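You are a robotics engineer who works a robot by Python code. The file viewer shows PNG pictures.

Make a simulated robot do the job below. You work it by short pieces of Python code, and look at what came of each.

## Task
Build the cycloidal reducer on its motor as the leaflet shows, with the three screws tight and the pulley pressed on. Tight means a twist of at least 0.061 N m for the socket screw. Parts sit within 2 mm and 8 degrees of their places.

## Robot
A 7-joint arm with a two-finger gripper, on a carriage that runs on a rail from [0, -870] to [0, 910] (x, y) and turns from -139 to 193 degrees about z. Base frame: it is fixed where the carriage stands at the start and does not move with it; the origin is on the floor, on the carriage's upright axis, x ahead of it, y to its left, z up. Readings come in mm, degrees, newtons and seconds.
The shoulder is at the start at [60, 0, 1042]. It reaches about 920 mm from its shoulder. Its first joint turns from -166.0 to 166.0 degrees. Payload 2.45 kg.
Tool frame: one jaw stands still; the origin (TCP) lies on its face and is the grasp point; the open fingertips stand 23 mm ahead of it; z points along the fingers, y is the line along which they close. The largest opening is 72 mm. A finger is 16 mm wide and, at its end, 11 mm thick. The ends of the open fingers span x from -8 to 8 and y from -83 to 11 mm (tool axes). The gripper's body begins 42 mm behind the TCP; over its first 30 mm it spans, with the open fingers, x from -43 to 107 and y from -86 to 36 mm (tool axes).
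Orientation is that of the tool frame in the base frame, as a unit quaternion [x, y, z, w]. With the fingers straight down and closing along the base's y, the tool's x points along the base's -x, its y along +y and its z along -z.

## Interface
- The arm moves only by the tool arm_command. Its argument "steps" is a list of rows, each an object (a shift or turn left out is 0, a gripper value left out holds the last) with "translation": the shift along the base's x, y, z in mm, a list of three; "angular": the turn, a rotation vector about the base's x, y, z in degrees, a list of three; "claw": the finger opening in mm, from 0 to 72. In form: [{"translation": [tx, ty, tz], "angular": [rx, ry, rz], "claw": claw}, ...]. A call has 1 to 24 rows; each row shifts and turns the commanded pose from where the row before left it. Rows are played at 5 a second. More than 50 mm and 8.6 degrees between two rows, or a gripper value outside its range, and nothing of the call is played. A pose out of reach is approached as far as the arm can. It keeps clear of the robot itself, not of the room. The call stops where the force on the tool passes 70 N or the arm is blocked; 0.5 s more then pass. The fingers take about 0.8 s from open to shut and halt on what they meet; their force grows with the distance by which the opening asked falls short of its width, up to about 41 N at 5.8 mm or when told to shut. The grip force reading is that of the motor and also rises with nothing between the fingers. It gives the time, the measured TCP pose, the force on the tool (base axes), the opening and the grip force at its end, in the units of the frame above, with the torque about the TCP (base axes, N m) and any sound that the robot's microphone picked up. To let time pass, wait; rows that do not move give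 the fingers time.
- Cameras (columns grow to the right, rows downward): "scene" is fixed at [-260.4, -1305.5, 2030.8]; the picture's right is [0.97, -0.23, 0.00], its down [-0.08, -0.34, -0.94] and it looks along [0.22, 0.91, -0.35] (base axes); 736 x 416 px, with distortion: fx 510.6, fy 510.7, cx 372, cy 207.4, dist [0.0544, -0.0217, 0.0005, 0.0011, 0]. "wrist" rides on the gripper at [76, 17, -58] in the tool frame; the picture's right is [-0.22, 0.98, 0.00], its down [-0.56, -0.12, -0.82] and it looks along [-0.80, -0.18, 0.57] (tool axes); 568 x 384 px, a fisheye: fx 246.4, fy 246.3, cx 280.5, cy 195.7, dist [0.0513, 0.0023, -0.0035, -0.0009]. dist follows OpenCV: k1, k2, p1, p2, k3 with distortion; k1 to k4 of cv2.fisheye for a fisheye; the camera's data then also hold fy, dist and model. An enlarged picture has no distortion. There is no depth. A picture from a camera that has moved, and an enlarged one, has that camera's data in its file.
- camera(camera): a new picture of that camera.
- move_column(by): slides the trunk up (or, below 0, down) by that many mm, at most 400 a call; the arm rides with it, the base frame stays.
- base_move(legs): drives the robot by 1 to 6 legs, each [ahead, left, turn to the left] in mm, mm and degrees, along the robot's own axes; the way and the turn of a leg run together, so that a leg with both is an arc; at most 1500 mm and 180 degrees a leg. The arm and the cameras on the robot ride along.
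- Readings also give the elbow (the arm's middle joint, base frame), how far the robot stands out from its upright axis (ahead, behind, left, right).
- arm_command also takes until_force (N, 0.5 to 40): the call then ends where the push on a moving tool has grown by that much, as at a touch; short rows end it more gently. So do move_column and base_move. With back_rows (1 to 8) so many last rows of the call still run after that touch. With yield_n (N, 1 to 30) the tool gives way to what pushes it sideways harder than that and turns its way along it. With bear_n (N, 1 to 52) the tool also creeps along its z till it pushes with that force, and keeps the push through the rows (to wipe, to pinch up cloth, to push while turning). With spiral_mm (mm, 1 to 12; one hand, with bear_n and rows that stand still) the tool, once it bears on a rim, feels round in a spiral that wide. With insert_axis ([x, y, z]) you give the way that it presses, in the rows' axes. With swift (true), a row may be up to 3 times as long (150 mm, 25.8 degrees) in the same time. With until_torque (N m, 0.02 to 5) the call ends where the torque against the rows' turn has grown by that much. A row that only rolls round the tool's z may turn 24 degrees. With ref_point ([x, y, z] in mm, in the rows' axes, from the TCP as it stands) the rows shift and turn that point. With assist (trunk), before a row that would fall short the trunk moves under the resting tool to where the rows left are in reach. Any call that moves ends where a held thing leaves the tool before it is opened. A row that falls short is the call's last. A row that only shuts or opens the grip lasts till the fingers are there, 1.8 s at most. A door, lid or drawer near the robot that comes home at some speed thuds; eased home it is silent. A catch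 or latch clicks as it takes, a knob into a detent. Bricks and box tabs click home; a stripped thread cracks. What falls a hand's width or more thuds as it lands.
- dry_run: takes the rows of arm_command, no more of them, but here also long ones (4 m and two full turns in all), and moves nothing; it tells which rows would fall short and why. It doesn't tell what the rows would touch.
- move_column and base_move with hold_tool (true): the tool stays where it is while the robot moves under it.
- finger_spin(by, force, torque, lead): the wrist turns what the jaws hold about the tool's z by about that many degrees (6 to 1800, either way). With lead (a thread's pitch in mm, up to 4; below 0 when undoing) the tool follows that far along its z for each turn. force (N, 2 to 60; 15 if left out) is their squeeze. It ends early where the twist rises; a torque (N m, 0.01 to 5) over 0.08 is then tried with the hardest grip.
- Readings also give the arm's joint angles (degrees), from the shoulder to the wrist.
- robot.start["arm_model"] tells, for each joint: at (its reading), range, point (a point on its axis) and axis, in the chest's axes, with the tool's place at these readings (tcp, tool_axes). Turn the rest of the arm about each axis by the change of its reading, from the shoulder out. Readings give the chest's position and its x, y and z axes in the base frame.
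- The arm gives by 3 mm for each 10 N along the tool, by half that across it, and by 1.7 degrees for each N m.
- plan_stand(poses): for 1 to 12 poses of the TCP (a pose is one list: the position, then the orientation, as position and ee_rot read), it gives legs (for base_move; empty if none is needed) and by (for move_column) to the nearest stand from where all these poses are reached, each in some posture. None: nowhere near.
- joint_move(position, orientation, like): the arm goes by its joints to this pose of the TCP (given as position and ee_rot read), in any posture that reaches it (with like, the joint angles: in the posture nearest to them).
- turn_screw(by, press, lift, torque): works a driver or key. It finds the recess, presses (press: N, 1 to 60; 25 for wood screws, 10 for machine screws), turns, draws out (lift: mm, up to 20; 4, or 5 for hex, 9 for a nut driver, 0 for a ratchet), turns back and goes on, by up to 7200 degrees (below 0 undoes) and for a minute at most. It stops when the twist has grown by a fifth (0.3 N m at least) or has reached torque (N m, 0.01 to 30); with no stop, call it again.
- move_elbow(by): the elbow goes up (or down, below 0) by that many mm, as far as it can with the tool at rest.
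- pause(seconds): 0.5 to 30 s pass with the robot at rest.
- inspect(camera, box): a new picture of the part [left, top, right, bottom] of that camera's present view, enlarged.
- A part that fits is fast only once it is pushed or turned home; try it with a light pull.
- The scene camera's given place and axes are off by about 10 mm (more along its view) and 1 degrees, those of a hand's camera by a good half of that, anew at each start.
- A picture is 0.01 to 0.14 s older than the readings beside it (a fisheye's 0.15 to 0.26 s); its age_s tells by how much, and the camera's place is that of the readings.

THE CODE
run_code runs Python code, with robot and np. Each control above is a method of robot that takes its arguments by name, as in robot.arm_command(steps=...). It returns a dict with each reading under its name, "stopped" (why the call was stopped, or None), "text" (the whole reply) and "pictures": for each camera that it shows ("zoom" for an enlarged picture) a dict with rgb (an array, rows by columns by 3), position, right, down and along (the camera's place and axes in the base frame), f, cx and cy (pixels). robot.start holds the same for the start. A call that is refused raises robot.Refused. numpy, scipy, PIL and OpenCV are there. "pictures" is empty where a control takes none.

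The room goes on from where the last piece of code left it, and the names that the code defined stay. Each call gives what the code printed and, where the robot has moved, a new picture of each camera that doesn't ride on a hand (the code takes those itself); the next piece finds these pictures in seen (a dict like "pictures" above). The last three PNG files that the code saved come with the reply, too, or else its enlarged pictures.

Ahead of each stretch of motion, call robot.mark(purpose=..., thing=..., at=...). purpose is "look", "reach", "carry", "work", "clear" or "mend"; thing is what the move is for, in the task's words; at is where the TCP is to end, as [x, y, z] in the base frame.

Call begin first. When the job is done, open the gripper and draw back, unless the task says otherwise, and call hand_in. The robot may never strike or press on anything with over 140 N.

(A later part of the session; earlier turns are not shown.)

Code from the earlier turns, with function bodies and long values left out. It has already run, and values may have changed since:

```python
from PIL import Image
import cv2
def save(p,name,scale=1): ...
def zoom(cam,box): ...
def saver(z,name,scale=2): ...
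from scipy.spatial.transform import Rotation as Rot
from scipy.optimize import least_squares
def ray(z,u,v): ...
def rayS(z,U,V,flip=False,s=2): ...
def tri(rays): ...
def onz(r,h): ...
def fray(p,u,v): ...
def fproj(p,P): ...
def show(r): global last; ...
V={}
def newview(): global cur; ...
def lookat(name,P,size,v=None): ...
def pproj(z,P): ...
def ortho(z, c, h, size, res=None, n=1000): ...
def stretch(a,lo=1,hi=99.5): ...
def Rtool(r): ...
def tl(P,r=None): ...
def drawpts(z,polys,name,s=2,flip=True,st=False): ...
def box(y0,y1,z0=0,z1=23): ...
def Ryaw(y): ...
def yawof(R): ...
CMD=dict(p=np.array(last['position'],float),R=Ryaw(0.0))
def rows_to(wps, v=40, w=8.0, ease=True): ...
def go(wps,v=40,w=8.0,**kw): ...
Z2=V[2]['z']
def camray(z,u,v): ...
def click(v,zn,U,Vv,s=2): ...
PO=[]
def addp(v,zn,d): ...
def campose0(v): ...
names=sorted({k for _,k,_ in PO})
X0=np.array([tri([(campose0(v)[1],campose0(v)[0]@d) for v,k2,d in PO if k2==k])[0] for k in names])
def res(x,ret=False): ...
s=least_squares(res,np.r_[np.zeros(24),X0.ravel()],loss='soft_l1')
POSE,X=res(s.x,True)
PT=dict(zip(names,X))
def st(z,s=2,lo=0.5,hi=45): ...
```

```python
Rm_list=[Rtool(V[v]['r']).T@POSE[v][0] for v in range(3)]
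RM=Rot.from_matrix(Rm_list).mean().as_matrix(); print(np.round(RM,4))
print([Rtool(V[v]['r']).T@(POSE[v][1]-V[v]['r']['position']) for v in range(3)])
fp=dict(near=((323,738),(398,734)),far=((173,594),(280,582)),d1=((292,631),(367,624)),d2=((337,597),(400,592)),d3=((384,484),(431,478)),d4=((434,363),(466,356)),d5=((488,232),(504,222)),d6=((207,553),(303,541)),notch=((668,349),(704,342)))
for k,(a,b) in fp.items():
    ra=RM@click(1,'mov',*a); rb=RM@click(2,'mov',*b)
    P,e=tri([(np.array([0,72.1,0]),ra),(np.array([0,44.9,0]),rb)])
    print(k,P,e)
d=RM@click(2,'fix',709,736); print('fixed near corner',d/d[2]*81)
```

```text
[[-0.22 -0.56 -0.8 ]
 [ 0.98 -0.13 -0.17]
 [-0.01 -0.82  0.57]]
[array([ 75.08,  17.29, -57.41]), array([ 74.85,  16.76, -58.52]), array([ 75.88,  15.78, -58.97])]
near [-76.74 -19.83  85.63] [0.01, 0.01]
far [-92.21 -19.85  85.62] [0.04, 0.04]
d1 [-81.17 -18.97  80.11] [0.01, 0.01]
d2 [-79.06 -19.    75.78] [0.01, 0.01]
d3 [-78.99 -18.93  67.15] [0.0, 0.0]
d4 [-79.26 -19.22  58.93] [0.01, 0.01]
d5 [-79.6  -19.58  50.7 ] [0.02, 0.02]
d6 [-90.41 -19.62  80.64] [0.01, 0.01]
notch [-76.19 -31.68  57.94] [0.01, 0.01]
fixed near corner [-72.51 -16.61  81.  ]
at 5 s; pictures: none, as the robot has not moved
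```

```python
from scipy.ndimage import map_coordinates, gaussian_filter1d, gaussian_filter
PM=np.array([84.5,18.7,-62.6])
def zc(v,zn,pose=None):
    z=dict(V[v]['z'][zn]); R,p=pose or POSE[v]
    z.update(right=R[:,0],down=R[:,1],along=R[:,2],position=p); return z
def edges(z,P,N,win,wout,thr=5,mode='first'):
    # P: contour points (n,3); N: normals away from the flat face. returns edge pixels and offsets
    n=len(P); uv0=pproj(z,P); ppm=np.linalg.norm(pproj(z,P+N*0.1)-uv0,axis=1)*10
    ts=np.arange(-win,wout,0.02)
    Q=P[:,None,:]+N[:,None,:]*ts[None,:,None]
    uv=pproj(z,Q.reshape(-1,3)).reshape(n,len(ts),2)
    if 'sm' not in z: z['sm']=gaussian_filter(z['rgb'].astype(float),(0.7,0.7,0))
    H,W_=z['rgb'].shape[:2]
    prof=np.stack([map_coordinates(z['sm'][...,c],[uv[...,1],uv[...,0]],order=3,mode='nearest') for c in range(3)],-1)
    out=[];offs=[];idx=[]
    for i in range(n):
        if uv[i].min()<2 or uv[i,:,0].max()>W_-3 or uv[i,:,1].max()>H-3: continue
        pr=prof[i]; g=np.linalg.norm(np.gradient(pr,axis=0),axis=1)/(0.02*ppm[i])  # per px
        pk=np.where((g[1:-1]>g[:-2])&(g[1:-1]>=g[2:])&(g[1:-1]>thr))[0]+1
        if not len(pk): continue
        j=pk[0] if mode=='first' else (pk[np.argmax(g[pk])] if mode=='max' else pk[-1])
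        out.append(uv[i,j]);offs.append(ts[j]);idx.append(i)
    return np.array(out).reshape(-1,2),np.array(offs),np.array(idx,int)
def circ(c,r,n=72,a0=0,a1=360):
    a=np.radians(np.linspace(a0,a1,n,endpoint=False)); N=np.stack([np.cos(a),np.sin(a),0*a],-1); return np.array(c,float)+r*N,N
def backp(z,uv,h):
    d=camray(z,uv[:,0],uv[:,1])@np.stack([z['right'],z['down'],z['along']]); o=np.array(z['position'])
    return o+d*((h-o[2])/d[:,2])[:,None]
def fitcirc(Q,c0,r0,fixr=False,fs=0.05):
    f=lambda x:np.r_[np.hypot(Q[:,0]-x[0],Q[:,1]-x[1])-x[2],(x[2]-r0)*(30 if fixr else 0)]
    s=least_squares(f,[c0[0],c0[1],r0],loss='cauchy',f_scale=fs*4); s=least_squares(f,s.x,loss='cauchy',f_scale=fs); return s.x,f(s.x)[:-1]
def meascirc(z,c,r,sign=1,win=0.8,wout=0.8,thr=2.5,mode='first',it=2,n=72,a0=0,a1=360,fixr=False,tol=0.15):
    c=np.array(c,float)
    for k in range(it):
        P,N=circ(c,r,n,a0,a1); uv,o,ix=edges(z,P,N*sign,win,wout,thr,mode)
        if len(uv)<10: return None
        Q=backp(z,uv,c[2]); x,e=fitcirc(Q,c,r,fixr); c[:2]=x[:2]; r=x[2]
    ok=np.abs(e)<tol
    return dict(c=c,r=r,uv=uv[ok],Q=Q[ok],frac=ok.sum()/n,rms=float(np.sqrt(np.mean(e[ok]**2))) if ok.any() else 9)
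def marks(z,uvs,name,s=2,flip=True,gain=1.0):
    a=cv2.resize(np.clip(z['rgb']*gain,0,255).astype(np.uint8),None,fx=s,fy=s,interpolation=cv2.INTER_CUBIC)
    for uv in uvs:
        for q in uv: cv2.circle(a,tuple(np.round(((q+.5)*s-.5)*16).astype(int)),12,(0,255,0),-1,cv2.LINE_AA,4)
    if flip: a=a[::-1,::-1]
    if name: Image.fromarray(a).save(name)
    return a
z=zc(2,'motor'); uvs=[]
for i in range(9):
    m=meascirc(z,PT[f'n{i}'],2.8,win=1.2,wout=0.7); print(i,m['c'],round(m['r'],2),m['frac'],m['rms']); uvs.append(m['uv'])
for k in ('pA','pB','pC'):
    m=meascirc(z,PT[k],6.5,win=1.2,wout=0.7,thr=1.5); print(k,m['c'],round(m['r'],2),m['frac'],m['rms']); uvs.append(m['uv'])
    m=meascirc(z,PT[k],2.8,sign=-1,win=1.2,wout=0.7,thr=1.5); print(k,m['c'],round(m['r'],2),m['frac'],m['rms']); uvs.append(m['uv'])
marks(z,uvs,'a.png')
z=zc(2,'bearing'); uvs=[]
for r_,sg in ((11.8,1),(8.8,-1)):
    m=meascirc(z,PT['be'],r_,sign=sg,win=1.2,wout=1.2,mode='max'); print(m['c'],round(m['r'],2),m['frac'],m['rms']); uvs.append(m['uv'])
marks(z,uvs,'b.png')
Image.fromarray(ortho(zc(2,'yellow'),PT['yh'],PT['yh'][2],32)).save('c.png')
```

```text
0 [724.49 382.47 884.86] 1.93 0.3888888888888889 0.08243014420945674
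1 [719.62 409.57 884.86] 2.03 0.4027777777777778 0.06106499240611707
2 [699.36 427.11 884.87] 2.59 0.3888888888888889 0.06476629290447873
3 [672.26 427.26 884.85] 2.63 0.625 0.07427204768425287
4 [651.46 409.94 884.87] 2.59 0.5138888888888888 0.06314660821243556
5 [646.76 382.87 884.86] 2.64 0.5 0.07235673977740806
6 [660.36 358.95 884.87] 2.65 0.5694444444444444 0.06412417065716687
7 [686.06 349.76 884.87] 2.57 0.5 0.057069364272555746
8 [710.34 357.56 884.87] 1.94 0.3472222222222222 0.061369948036563884
pA [739.04 398.92 890.52] 6.36 0.5 0.06994213507021857
pA [739.19 398.99 890.52] 3.06 0.6111111111111112 0.058065810975106345
pB [666.86 337.98 890.52] 6.45 0.7916666666666666 0.05954762315608942
pB [666.91 338.05 890.52] 3.02 0.6805555555555556 0.06022999631705777
pC [650.2  431.72 890.52] 6.46 0.7916666666666666 0.05460947963881642
pC [650.32 431.78 890.52] 3.05 0.7083333333333334 0.046510215232892636
[587.42 161.62 806.5 ] 11.69 0.3333333333333333 0.07265828618564862
[588.21 161.29 806.5 ] 9.13 0.3611111111111111 0.07166528384466307
at 5 s; pictures: a.png, b.png, c.png
```

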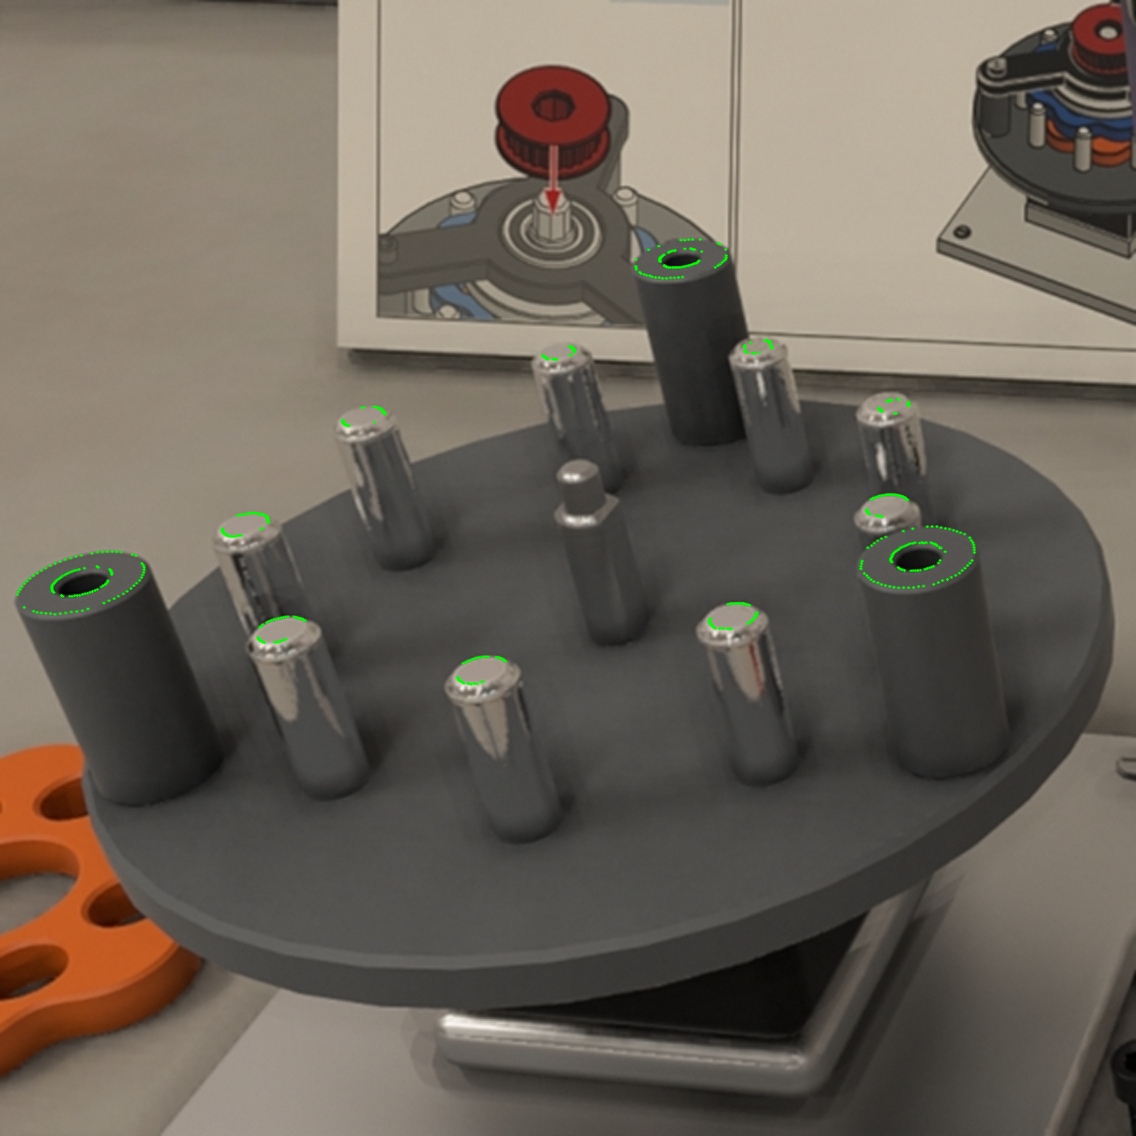

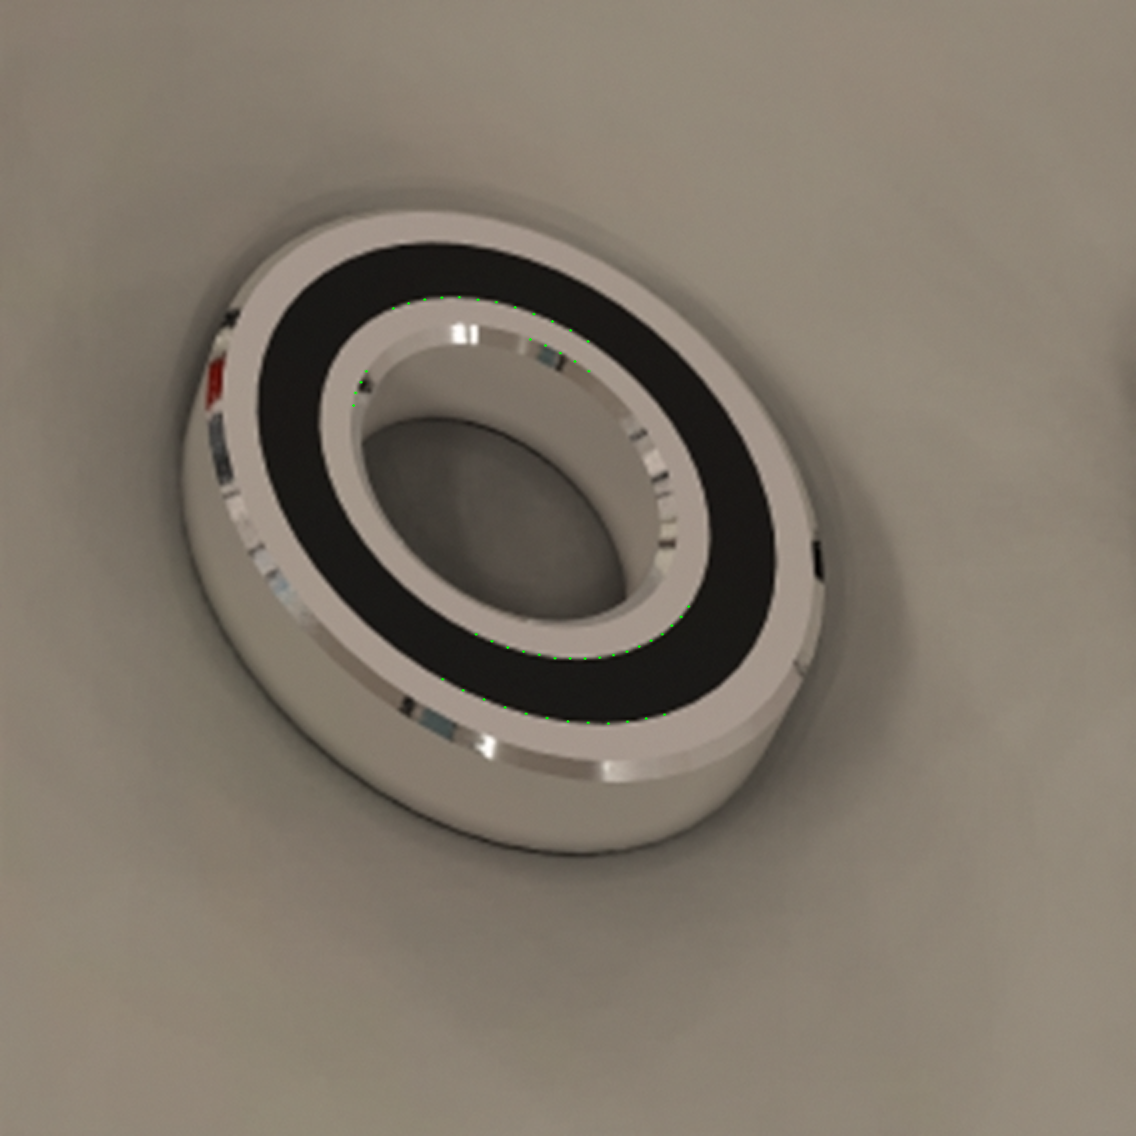

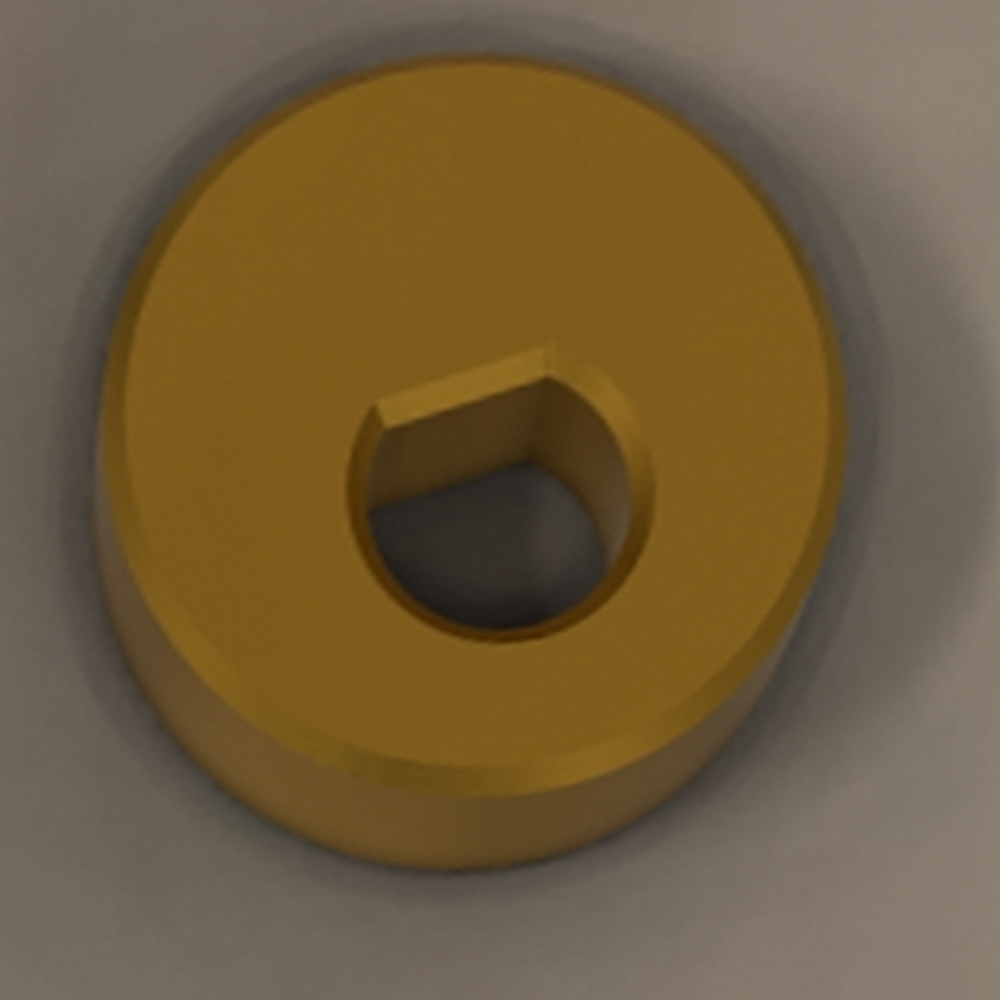

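```python
RM0=Rot.from_matrix([Rtool(V[v]['r']).T@campose0(v)[0] for v in range(3)]).mean().as_matrix()
PM0=np.array([73.5,17.1,-58.2])
def toolmeas(v):
    # two noisy measures of the tool pose: the reading and the picture's camera data
    R1=Rtool(V[v]['r']);p1=np.array(V[v]['r']['position'],float)
    Rc,pc=campose0(v); R2=Rc@RM0.T; p2=pc-R2@PM0
    return R1,p1,R2,p2
def toolavg(v):
    R1,p1,R2,p2=toolmeas(v); return Rot.from_matrix([R1,R2]).mean().as_matrix(),(p1+p2)/2
def res(x,ret=False):
    m=x[:6]; dv=x[6:6+18].reshape(3,6); X=x[24:].reshape(-1,3); out=[]
    poses={}
    for v in range(3):
        R,p=toolavg(v); R=Rot.from_rotvec(dv[v,3:]).as_matrix()@R
        poses[v]=(R@RM0@Rot.from_rotvec(m[3:]).as_matrix(), p+R@(PM+m[:3])+dv[v,:3])
    for v,k,d in PO:
        R,p=poses[v]; e=R.T@(X[names.index(k)]-p); out+=list((e/np.linalg.norm(e)-d)/0.0007)
    out+=list(m[:3]/.5)+list(m[3:]/0.01)+list((dv[:,:3]/0.6).ravel())+list((dv[:,3:]/0.002).ravel())
    zz=lambda k:X[names.index(k)][2]
    out+=[(zz('pA')-zz('pB'))/.1,(zz('pA')-zz('pC'))/.1,(zz('sA')-zz('sB'))/.1,(zz('sA')-zz('sC'))/.1,(zz('yh')-zz('gh'))/.2,(zz('b1')-zz('b3'))/.1,(zz('sp1')-zz('sp2'))/.1]+[(zz('n0')-zz(f'n{i}'))/.1 for i in range(1,9)]
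    if ret: return poses,X
    return np.array(out)
s=least_squares(res,np.r_[np.zeros(24),X0.ravel()],loss='soft_l1')
print(s.cost,s.x[:3],np.degrees(s.x[3:6])); print(s.x[6:24].reshape(3,6)*[1,1,1,57.3,57.3,57.3])
POSE,X=res(s.x,True); PT=dict(zip(names,X)); RM=RM0@Rot.from_rotvec(s.x[3:6]).as_matrix()
for k in names: print(k,PT[k])
z=zc(2,'yellow'); m=meascirc(z,PT['yh']+[2.4,0.7,0],11.3,win=1,wout=1,thr=1.5); print(m['c'],m['r'],m['frac'])
Image.fromarray(np.hstack([ortho(zc(2,'bearing'),PT['be'],PT['be'][2],40,n=800),ortho(zc(2,'pulley'),PT['ph'],PT['ph'][2],40,n=800)])).save('a.png')
Image.fromarray(stretch(ortho(zc(2,'shaft'),PT['sh'],PT['sh'][2]-4.5,30,n=900))).save('b.png')
```

```text
10.440765869840472 [-0.1  -0.01  0.  ] [-0.25  0.1   0.39]
[[-0.17 -0.   -0.04  0.06  0.05 -0.02]
 [ 0.22 -0.53  0.15 -0.12 -0.11 -0.07]
 [-0.04  0.54 -0.11  0.03  0.04  0.09]]
b1 [685.5   81.47 812.71]
b3 [685.49  17.75 812.71]
be [579.71 160.84 811.65]
gh [601.62 449.53 810.38]
n0 [716.09 380.91 889.4 ]
n1 [710.88 407.83 889.4 ]
n2 [690.43 425.34 889.4 ]
n3 [663.21 425.29 889.38]
n4 [642.62 407.94 889.39]
n5 [637.7  381.2  889.39]
n6 [651.42 357.79 889.4 ]
n7 [676.88 348.33 889.4 ]
n8 [702.28 357.54 889.4 ]
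pA [730.09 397.86 895.08]
pB [657.99 337.09 895.08]
pC [641.45 430.42 895.07]
ph [610.41 215.69 816.53]
sA [509.29 120.66 818.85]
sB [588.21 118.76 818.85]
sC [655.96 317.63 818.85]
sh [676.85 388.37 892.28]
sp1 [686.28 281.85 810.3 ]
sp2 [691.07 187.23 810.3 ]
yh [538.04 213.65 810.41]
[540.75 214.36 810.41] 11.243424606366704 0.8194444444444444
at 5 s; pictures: a.png, b.png
```

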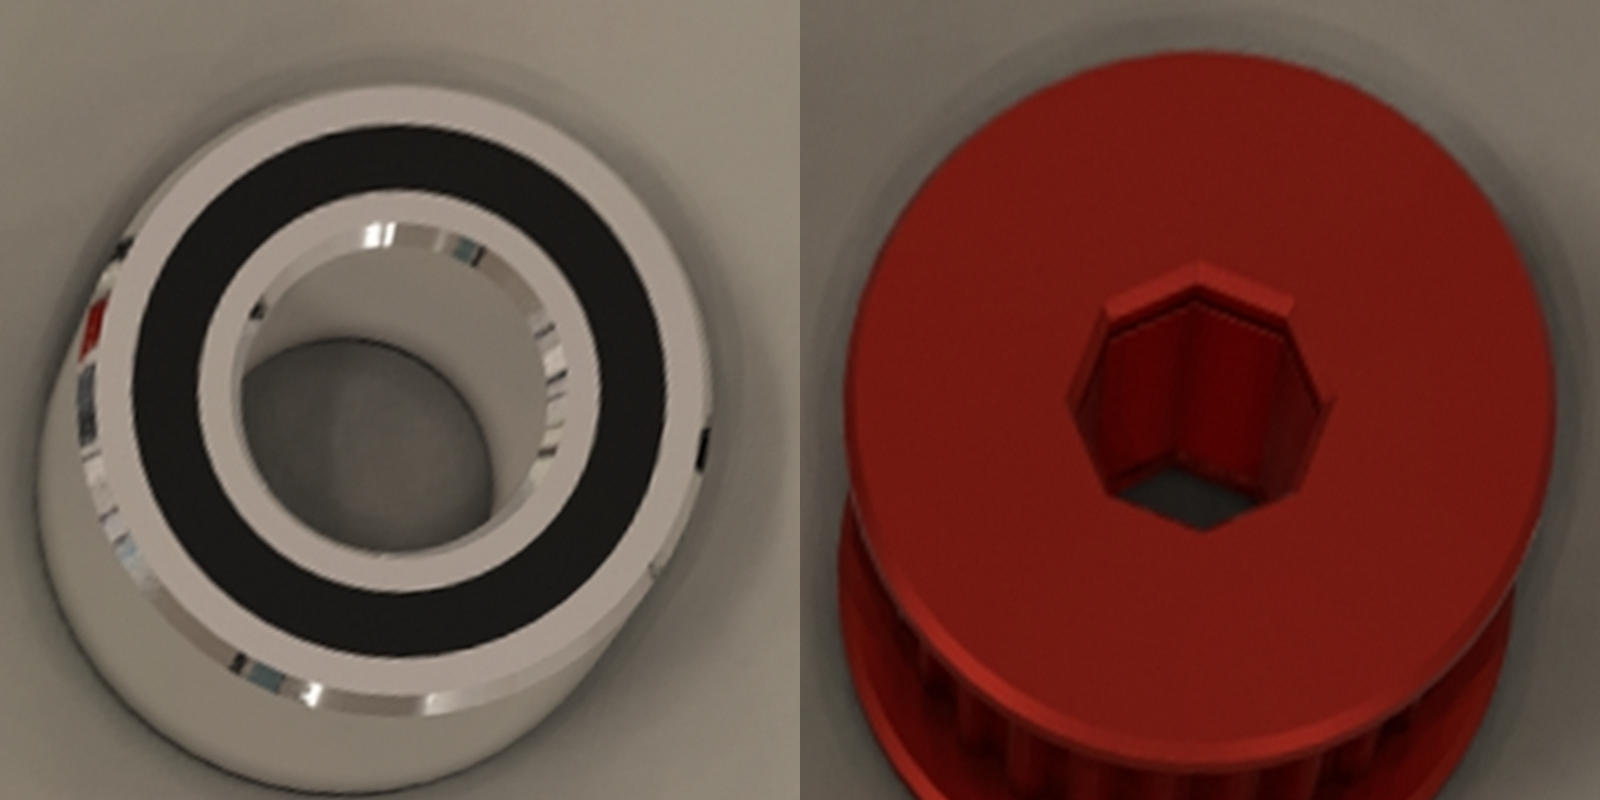

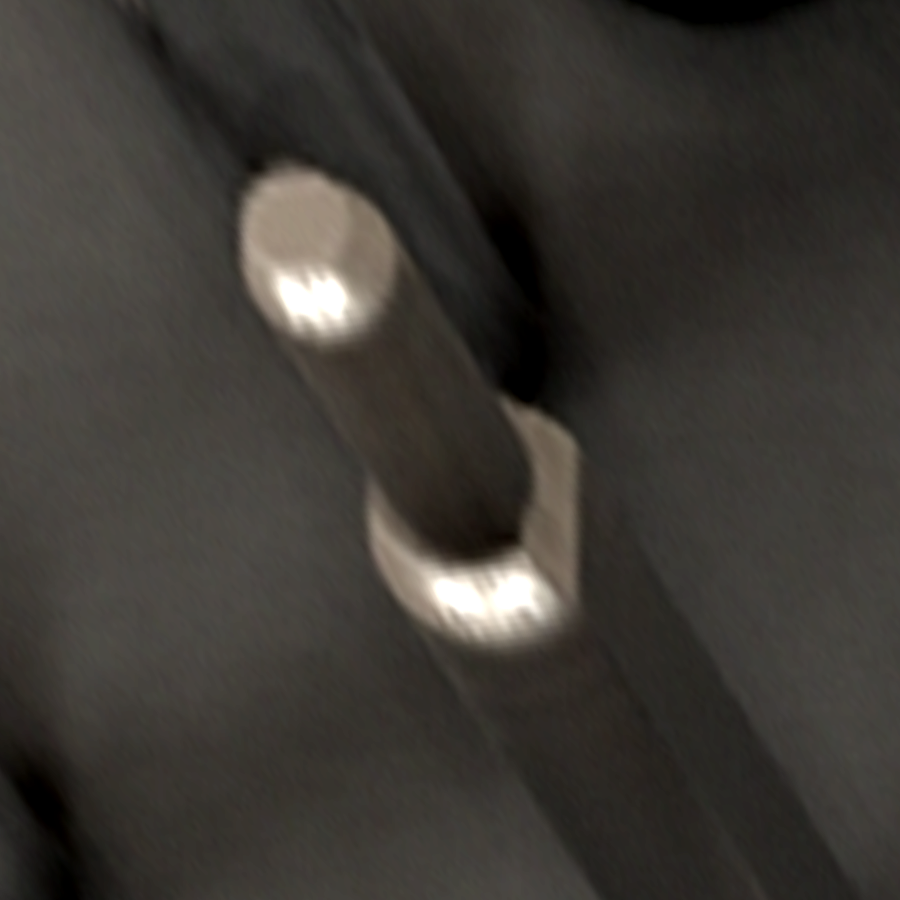

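```python
def ydir(y): return np.array([-np.sin(np.radians(y)),np.cos(np.radians(y)),0])
def xdir(y): return -np.array([np.cos(np.radians(y)),np.sin(np.radians(y)),0])
def newview():
    global cur
    rr=robot.camera(camera='wrist')
    cur=max(V)+1
    V[cur]=dict(r={k:last[k] for k in ('position','ee_rot','width','joint angles','contact_force')},raw=rr['pictures']['wrist'],z={},cmd=(CMD['p'].copy(),CMD['R'].copy()))
    R,p=toolavg(cur); POSE[cur]=(R@RM,p+R@PM)
    R1,p1,R2,p2=toolmeas(cur)
    print('view',cur,'read',p1,'cam',p2,'cmd',CMD['p'],'rot-cmd',Rot.from_matrix(R1@CMD['R'].T).as_rotvec(degrees=True),Rot.from_matrix(R2@CMD['R'].T).as_rotvec(degrees=True))
    return cur
def lookat(name,P,size):
    p=dict(V[cur]['raw']); R,o=POSE[cur]; p.update(right=R[:,0],down=R[:,1],along=R[:,2],position=o); P=np.array(P,float)
    uv=fproj(p,P)[0]; d=P-o; D=np.linalg.norm(d)
    h=size/2/D*246.4; ang=np.arccos(d@p['along']/D)
    h=min(max(h*(1-0.25*ang**2),4),150)
    c=np.array([np.clip(uv[0],h,567-h),np.clip(uv[1],h,383-h)])
    V[cur]['z'][name]=zoom('wrist',[c[0]-h,c[1]-h,c[0]+h,c[1]+h])
    return zc(cur,name)
def toolof(v):
    R,p=POSE[v]; Rt=R@RM.T; return Rt,p-Rt@PM
def intool(v,P):
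    Rt,pt=toolof(v); return (np.array(P)-pt)@Rt
def fromtool(v,P):
    Rt,pt=toolof(v); return np.array(P,float)@Rt.T+pt
yc=np.array([540.75,214.36,810.4])
p=yc+ydir(20)*14.5; p[2]=804+23+14
r=go([(p+[0,0,25],20,36),(p,20,36,15)])
newview(); z=lookat('yellow',yc,45)
m=meascirc(z,yc,11.25,win=2,wout=2,thr=1.5,it=1,mode='first'); print(m['c'],m['r'],m['frac'])
m=meascirc(z,m['c'],11.25,win=1,wout=1,thr=1.5); print(m['c'],m['r'],m['frac'],m['rms'],intool(cur,m['c']))
marks(z,[m['uv']],'a.png'); saver(V[cur]['raw'],'b.png')
lookat('pulley',PT['ph'],50);lookat('bearing',PT['be'],50);lookat('mov',fromtool(cur,[0,-40,10]),60);lookat('motor',PT['sh'],150);
```

```text
t 6.4 pos [534.6, 227.7, 840.1] rot [-0.174, 0.985, -0.001, -0.001] F [-0.1, -0.4, 0.4] T [0.0, 0.03, 0.02] w 36.2 g 0.1 
  J [17.0, 45.8, 1.5, 108.6, -10.0, 29.8, -41.3] stopped None
   ["joints allow a turn about the tool's z of: [330.0, -170.0]"]
  cmd [535.79 227.99 841.  ] read-cmd [-1.19 -0.29 -0.9 ]
view 3 read [534.6 227.7 840.1] cam [534.27 227.93 841.21] cmd [535.79 227.99 841.  ] rot-cmd [-0.13  0.09  0.04] [ 0.    0.14 -0.03]
[541.26 214.66 810.4 ] 9.996113431234605 0.20833333333333334
[541.97 214.27 810.4 ] 10.511023590653503 0.1388888888888889 0.05384326949496235 [ -2.52 -15.29  30.26]
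at 6 s; pictures: scene, a.png, b.png
```

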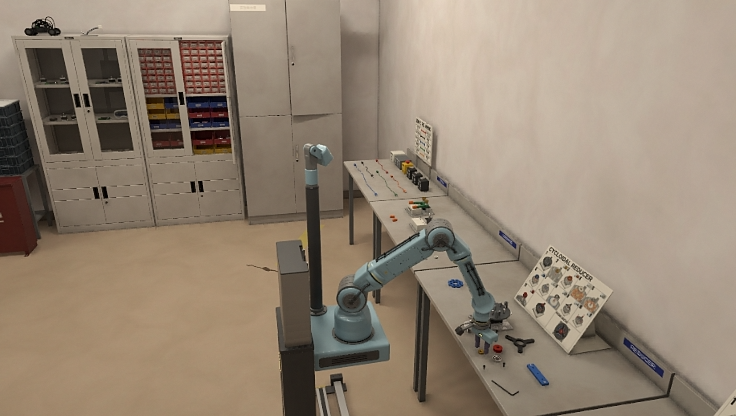

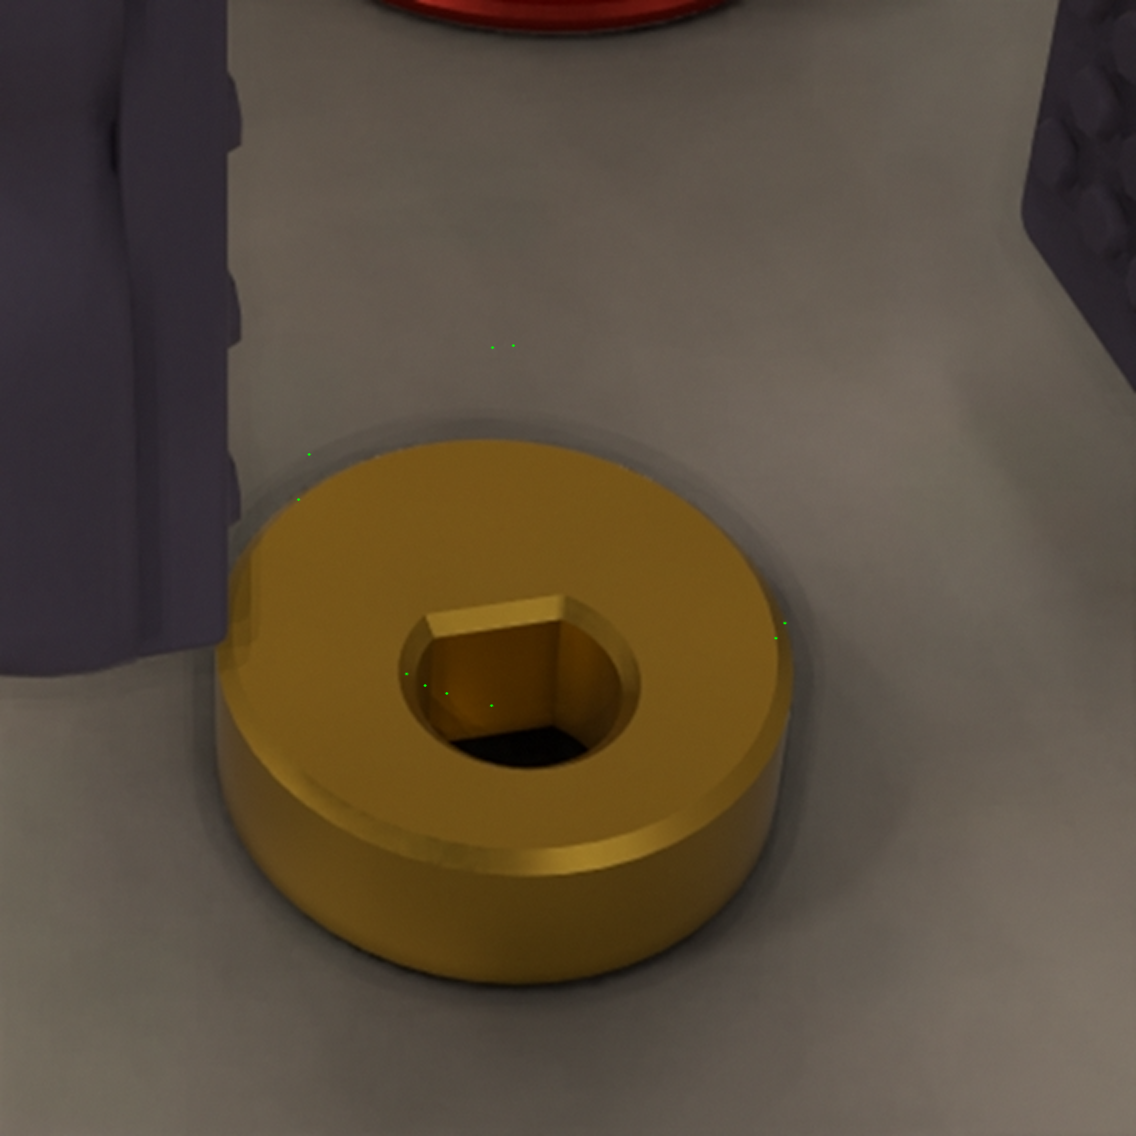

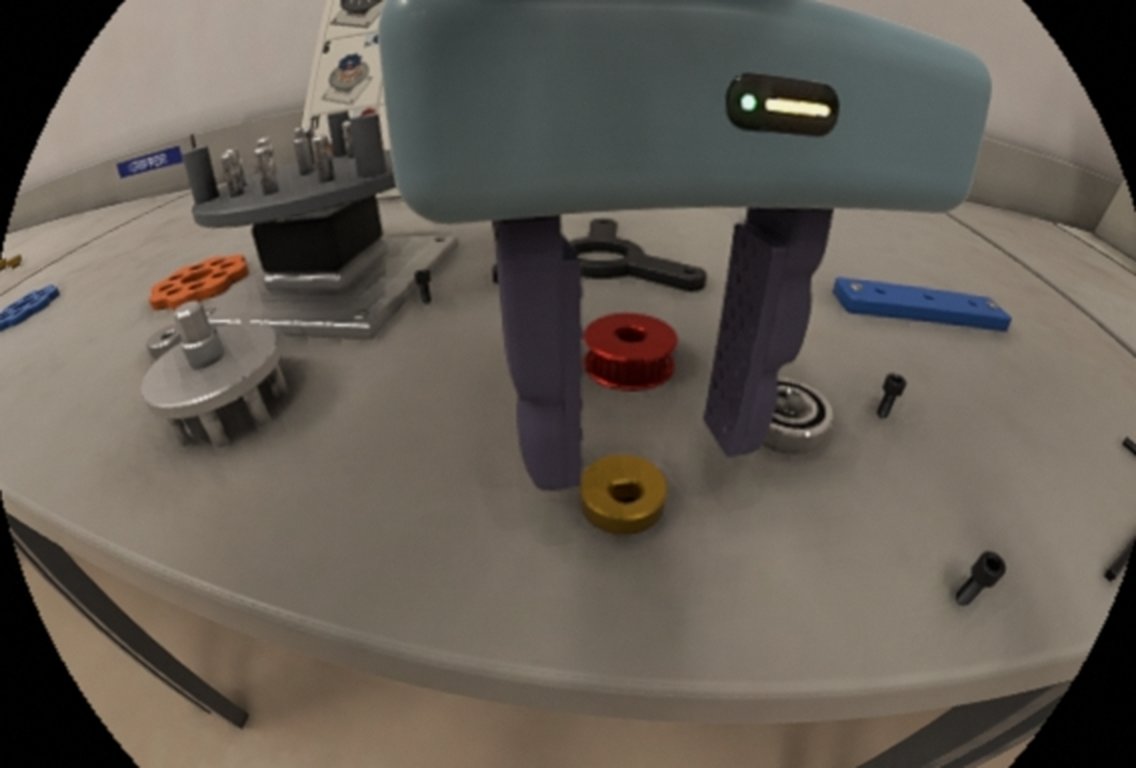

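```python
for n,k,s_ in [('scrA','sA',40),('scrB','sB',40),('scrC','sC',40),('sp2','sp2',40),('b1','b1',40),('b3','b3',40),('pC','pC',40),('pB','pB',40),('grey','gh',50)]:
    lookat(n,PT[k],s_)
def sheet(v,items,name,cols=3):
    ims=[]
    for zn,k in items:
        z=zc(v,zn); a=z['rgb'].copy()
        if k:
            q=pproj(z,PT[k] if isinstance(k,str) else k)[0]; cv2.drawMarker(a,(int(round(q[0])),int(round(q[1]))),(0,255,0),cv2.MARKER_CROSS,9,1)
        ims.append(a[::-1,::-1])
    while len(ims)%cols: ims.append(np.zeros_like(ims[0]))
    Image.fromarray(np.vstack([np.hstack(ims[i:i+cols]) for i in range(0,len(ims),cols)])).save(name)
sheet(3,[('scrA','sA'),('scrB','sB'),('scrC','sC'),('sp2','sp2'),('b1','b1'),('b3','b3')],'a.png')
sheet(3,[('pC','pC'),('pB','pB'),('grey','gh'),('pulley','ph'),('bearing','be'),('yellow','yh')],'b.png')
```

```text
at 6 s; pictures: a.png, b.png
```

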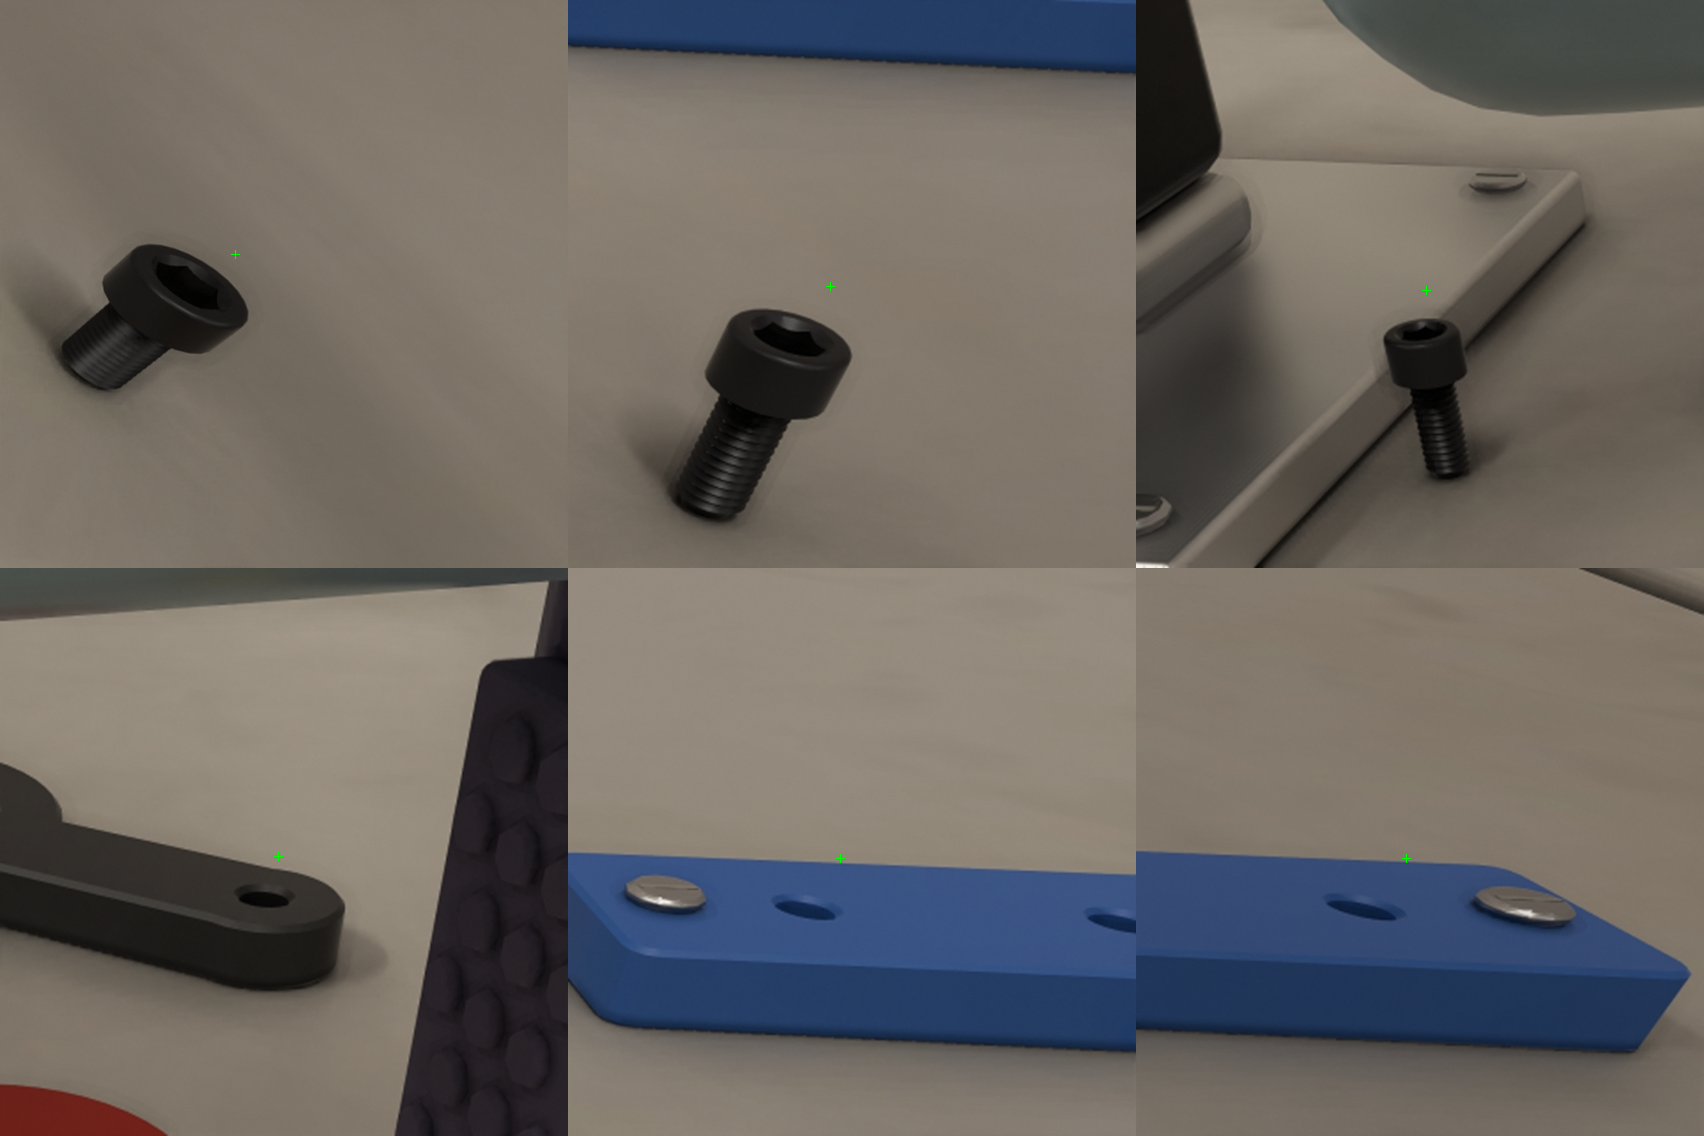

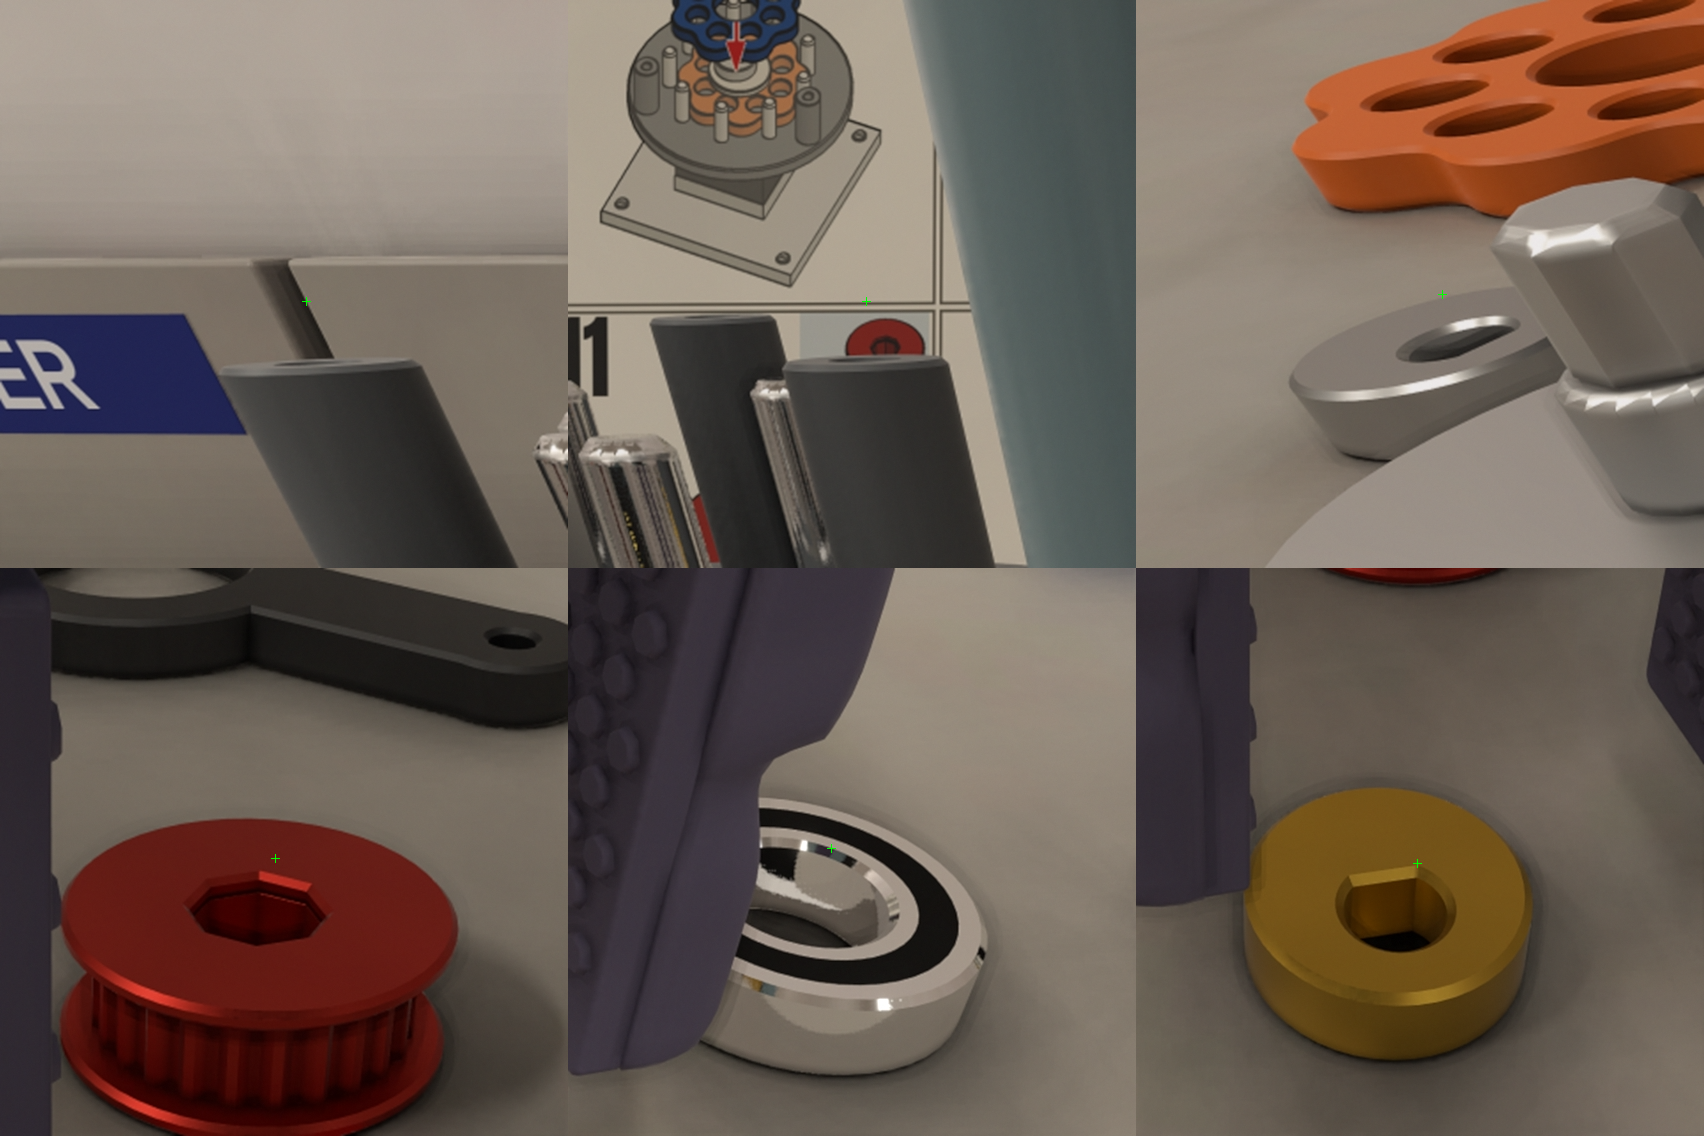

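```python
def addsheet(v,items,cols=3):
    for zn,k,U,W_ in items: PO.append((v,k,click(v,zn,U%568,W_%568,s=1)))
addsheet(3,[('scrA','sA',188,283),('scrB','sB',789,335),('scrC','sC',1423,331),('sp2','sp2',264,895),('b1','b1',807,907),('b3','b3',1364,906),('pC','pC',318,363),('pB','pB',866,359),('pB','pA',713,319),('grey','gh',1457,339),('pulley','ph',258,907),('yellow','yh',1396,906)])
def BA(views,fs=0.02,pmprior=.5,sp=0.6,sr=0.002,verbose=True):
    nv=len(views); vi={v:i for i,v in enumerate(views)}
    ta={v:toolavg(v) for v in views}
    obs=[(v,k,d) for v,k,d in PO if v in vi]; ov=np.array([vi[v] for v,k,d in obs]); ok=np.array([names.index(k) for v,k,d in obs]); od=np.array([d for v,k,d in obs])
    def res(x,ret=False):
        m=x[:7]; dv=x[7:7+6*nv].reshape(nv,6); X=x[7+6*nv:].reshape(-1,3); poses={}
        for v in views:
            R,p=ta[v]; R=Rot.from_rotvec(dv[vi[v],3:]).as_matrix()@R
            poses[v]=(R@RM0@Rot.from_rotvec(m[3:6]).as_matrix(), p+R@(PM+m[:3])+dv[vi[v],:3])
        Rs=np.array([poses[v][0] for v in views]); ps=np.array([poses[v][1] for v in views])
        e=np.einsum('nji,nj->ni',Rs[ov],X[ok]-ps[ov]); D=np.linalg.norm(e,axis=1,keepdims=True)
        d=od*[1,1,1+m[6]]; d/=np.linalg.norm(d,axis=1,keepdims=True)
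        out=list(((e/D-d)*D/(0.1+0.0003*D)).ravel())
        out+=list(m[:3]/pmprior)+list(m[3:6]/0.01)+[m[6]/fs]+list((dv[:,:3]/sp).ravel())+list((dv[:,3:]/sr).ravel())
        zz=lambda k:X[names.index(k)][2]
        out+=[(zz('pA')-zz('pB'))/.1,(zz('pA')-zz('pC'))/.1,(zz('sA')-zz('sB'))/.1,(zz('sA')-zz('sC'))/.1,(zz('yh')-zz('gh'))/.2,(zz('b1')-zz('b3'))/.1,(zz('sp1')-zz('sp2'))/.1]+[(zz('n0')-zz(f'n{i}'))/.1 for i in range(1,9)]
        if ret: return poses,X
        return np.array(out)
    s=least_squares(res,np.r_[np.zeros(7+6*nv),np.array([PT[k] for k in names]).ravel()],x_scale='jac')
    poses,X=res(s.x,True)
    print('cost',s.cost,'mount',s.x[:3],np.degrees(s.x[3:6]),'f%',s.x[6]*100); print(s.x[7:7+6*nv].reshape(nv,6)*[1,1,1,57.3,57.3,57.3])
    return s,poses,dict(zip(names,X))
for fs,pp_,sp in ((1e-5,.5,.6),(0.02,.5,.6),(1e-5,10,.6),(1e-5,.5,5)):
    s,poses,pt=BA([0,1,2,3],fs,pp_,sp); print({k:pt[k] for k in ('yh','sh','pA','sA')})
```

```text
cost 37.735870260113444 mount [-0.26 -0.12  0.  ] [-0.1   0.15  0.45] f% 4.0378935264114746e-06
[[-0.55 -0.79 -0.21  0.    0.11 -0.07]
 [ 0.25 -0.35 -0.06 -0.05 -0.06 -0.03]
 [ 0.08  1.48 -1.67  0.05  0.07  0.07]
 [ 0.22 -0.35  1.94  0.04 -0.09  0.03]]
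{'yh': array([538.45, 214.8 , 806.82]), 'sh': array([678.26, 390.35, 889.17]), 'pA': array([731.37, 399.59, 892.26]), 'sA': array([509.5 , 121.41, 815.43])}
cost 37.253257221844876 mount [-0.22 -0.15  0.  ] [-0.11  0.18  0.43] f% 0.2394327921534579
[[-0.51 -0.63 -0.26  0.01  0.11 -0.06]
 [ 0.04 -0.35  0.05 -0.06 -0.04 -0.04]
 [ 0.08  1.39 -1.69  0.04  0.07  0.07]
 [ 0.39 -0.4   1.89  0.05 -0.1   0.03]]
{'yh': array([538.79, 214.81, 806.69]), 'sh': array([678.32, 390.2 , 889.01]), 'pA': array([731.44, 399.46, 892.04]), 'sA': array([509.89, 121.46, 815.26])}
cost 32.62893025283312 mount [-7.52 -4.84  0.08] [-0.14  0.35  0.44] f% 1.321979883315728e-06
[[-0.04 -0.39 -0.26 -0.01  0.08 -0.11]
 [ 0.    0.33  0.38  0.02 -0.08  0.03]
 [-0.14  0.9  -1.59  0.02  0.06  0.06]
 [ 0.18 -0.83  1.47  0.   -0.07  0.03]]
{'yh': array([547.09, 212.78, 806.07]), 'sh': array([687.03, 389.28, 888.88]), 'pA': array([740.53, 398.83, 891.92]), 'sA': array([518.32, 119.  , 814.52])}
cost 21.267490044054693 mount [-0.01 -0.   -0.  ] [-0.13  0.26  0.46] f% -1.4801834508726486e-07
[[-0.29 -0.82 -1.48  0.06  0.05 -0.07]
 [ 0.27 -1.08  0.05 -0.03 -0.03 -0.  ]
 [-0.1   1.82 -1.39  0.02  0.01  0.05]
 [ 0.12  0.08  2.82 -0.01 -0.04  0.02]]
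{'yh': array([537.96, 215.49, 807.82]), 'sh': array([677.26, 390.82, 890.14]), 'pA': array([730.4 , 400.2 , 893.19]), 'sA': array([509.16, 122.13, 816.37])}
at 6 s; pictures: none, as the robot has not moved
```

```python
print([ (k,z['age_s']) for k,z in V[3]['z'].items()])
r=robot.pause(seconds=0.5); show(r)
newview(); z=lookat('yellow',yc,45); print(z['age_s'],z['f'],z['cx'],z['cy'],[V[3]['z']['yellow'][k] for k in ('f','cx','cy')])
lookat('pB',PT['pB'],40)
sheet(4,[('yellow','yh'),('pB','pB')],'a.png',2)
```

```text
[('yellow', 0.238), ('pulley', 0.238), ('bearing', 0.238), ('mov', 0.238), ('motor', 0.238), ('scrA', 0.238), ('scrB', 0.238), ('scrC', 0.238), ('sp2', 0.238), ('b1', 0.238), ('b3', 0.238), ('pC', 0.238), ('pB', 0.238), ('grey', 0.238)]
t 6.9 pos [534.5, 227.7, 840.3] rot [-0.174, 0.985, -0.001, -0.001] F [0.7, 0.4, -0.7] T [-0.02, -0.01, 0.02] w 36.2 g 0.1 
  J [17.0, 45.7, 1.4, 108.6, -10.0, 29.8, -41.2] stopped None
   ['mean force: [0.38, 0.31, -0.2]']
view 4 read [534.5 227.7 840.3] cam [534.19 227.93 841.43] cmd [535.79 227.99 841.  ] rot-cmd [-0.13  0.09  0.04] [-0.02  0.13 -0.01]
0.216 1570.1 473.0 598.5 [1565.8, 472.9, 596.8]
at 7 s; pictures: scene, a.png
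```

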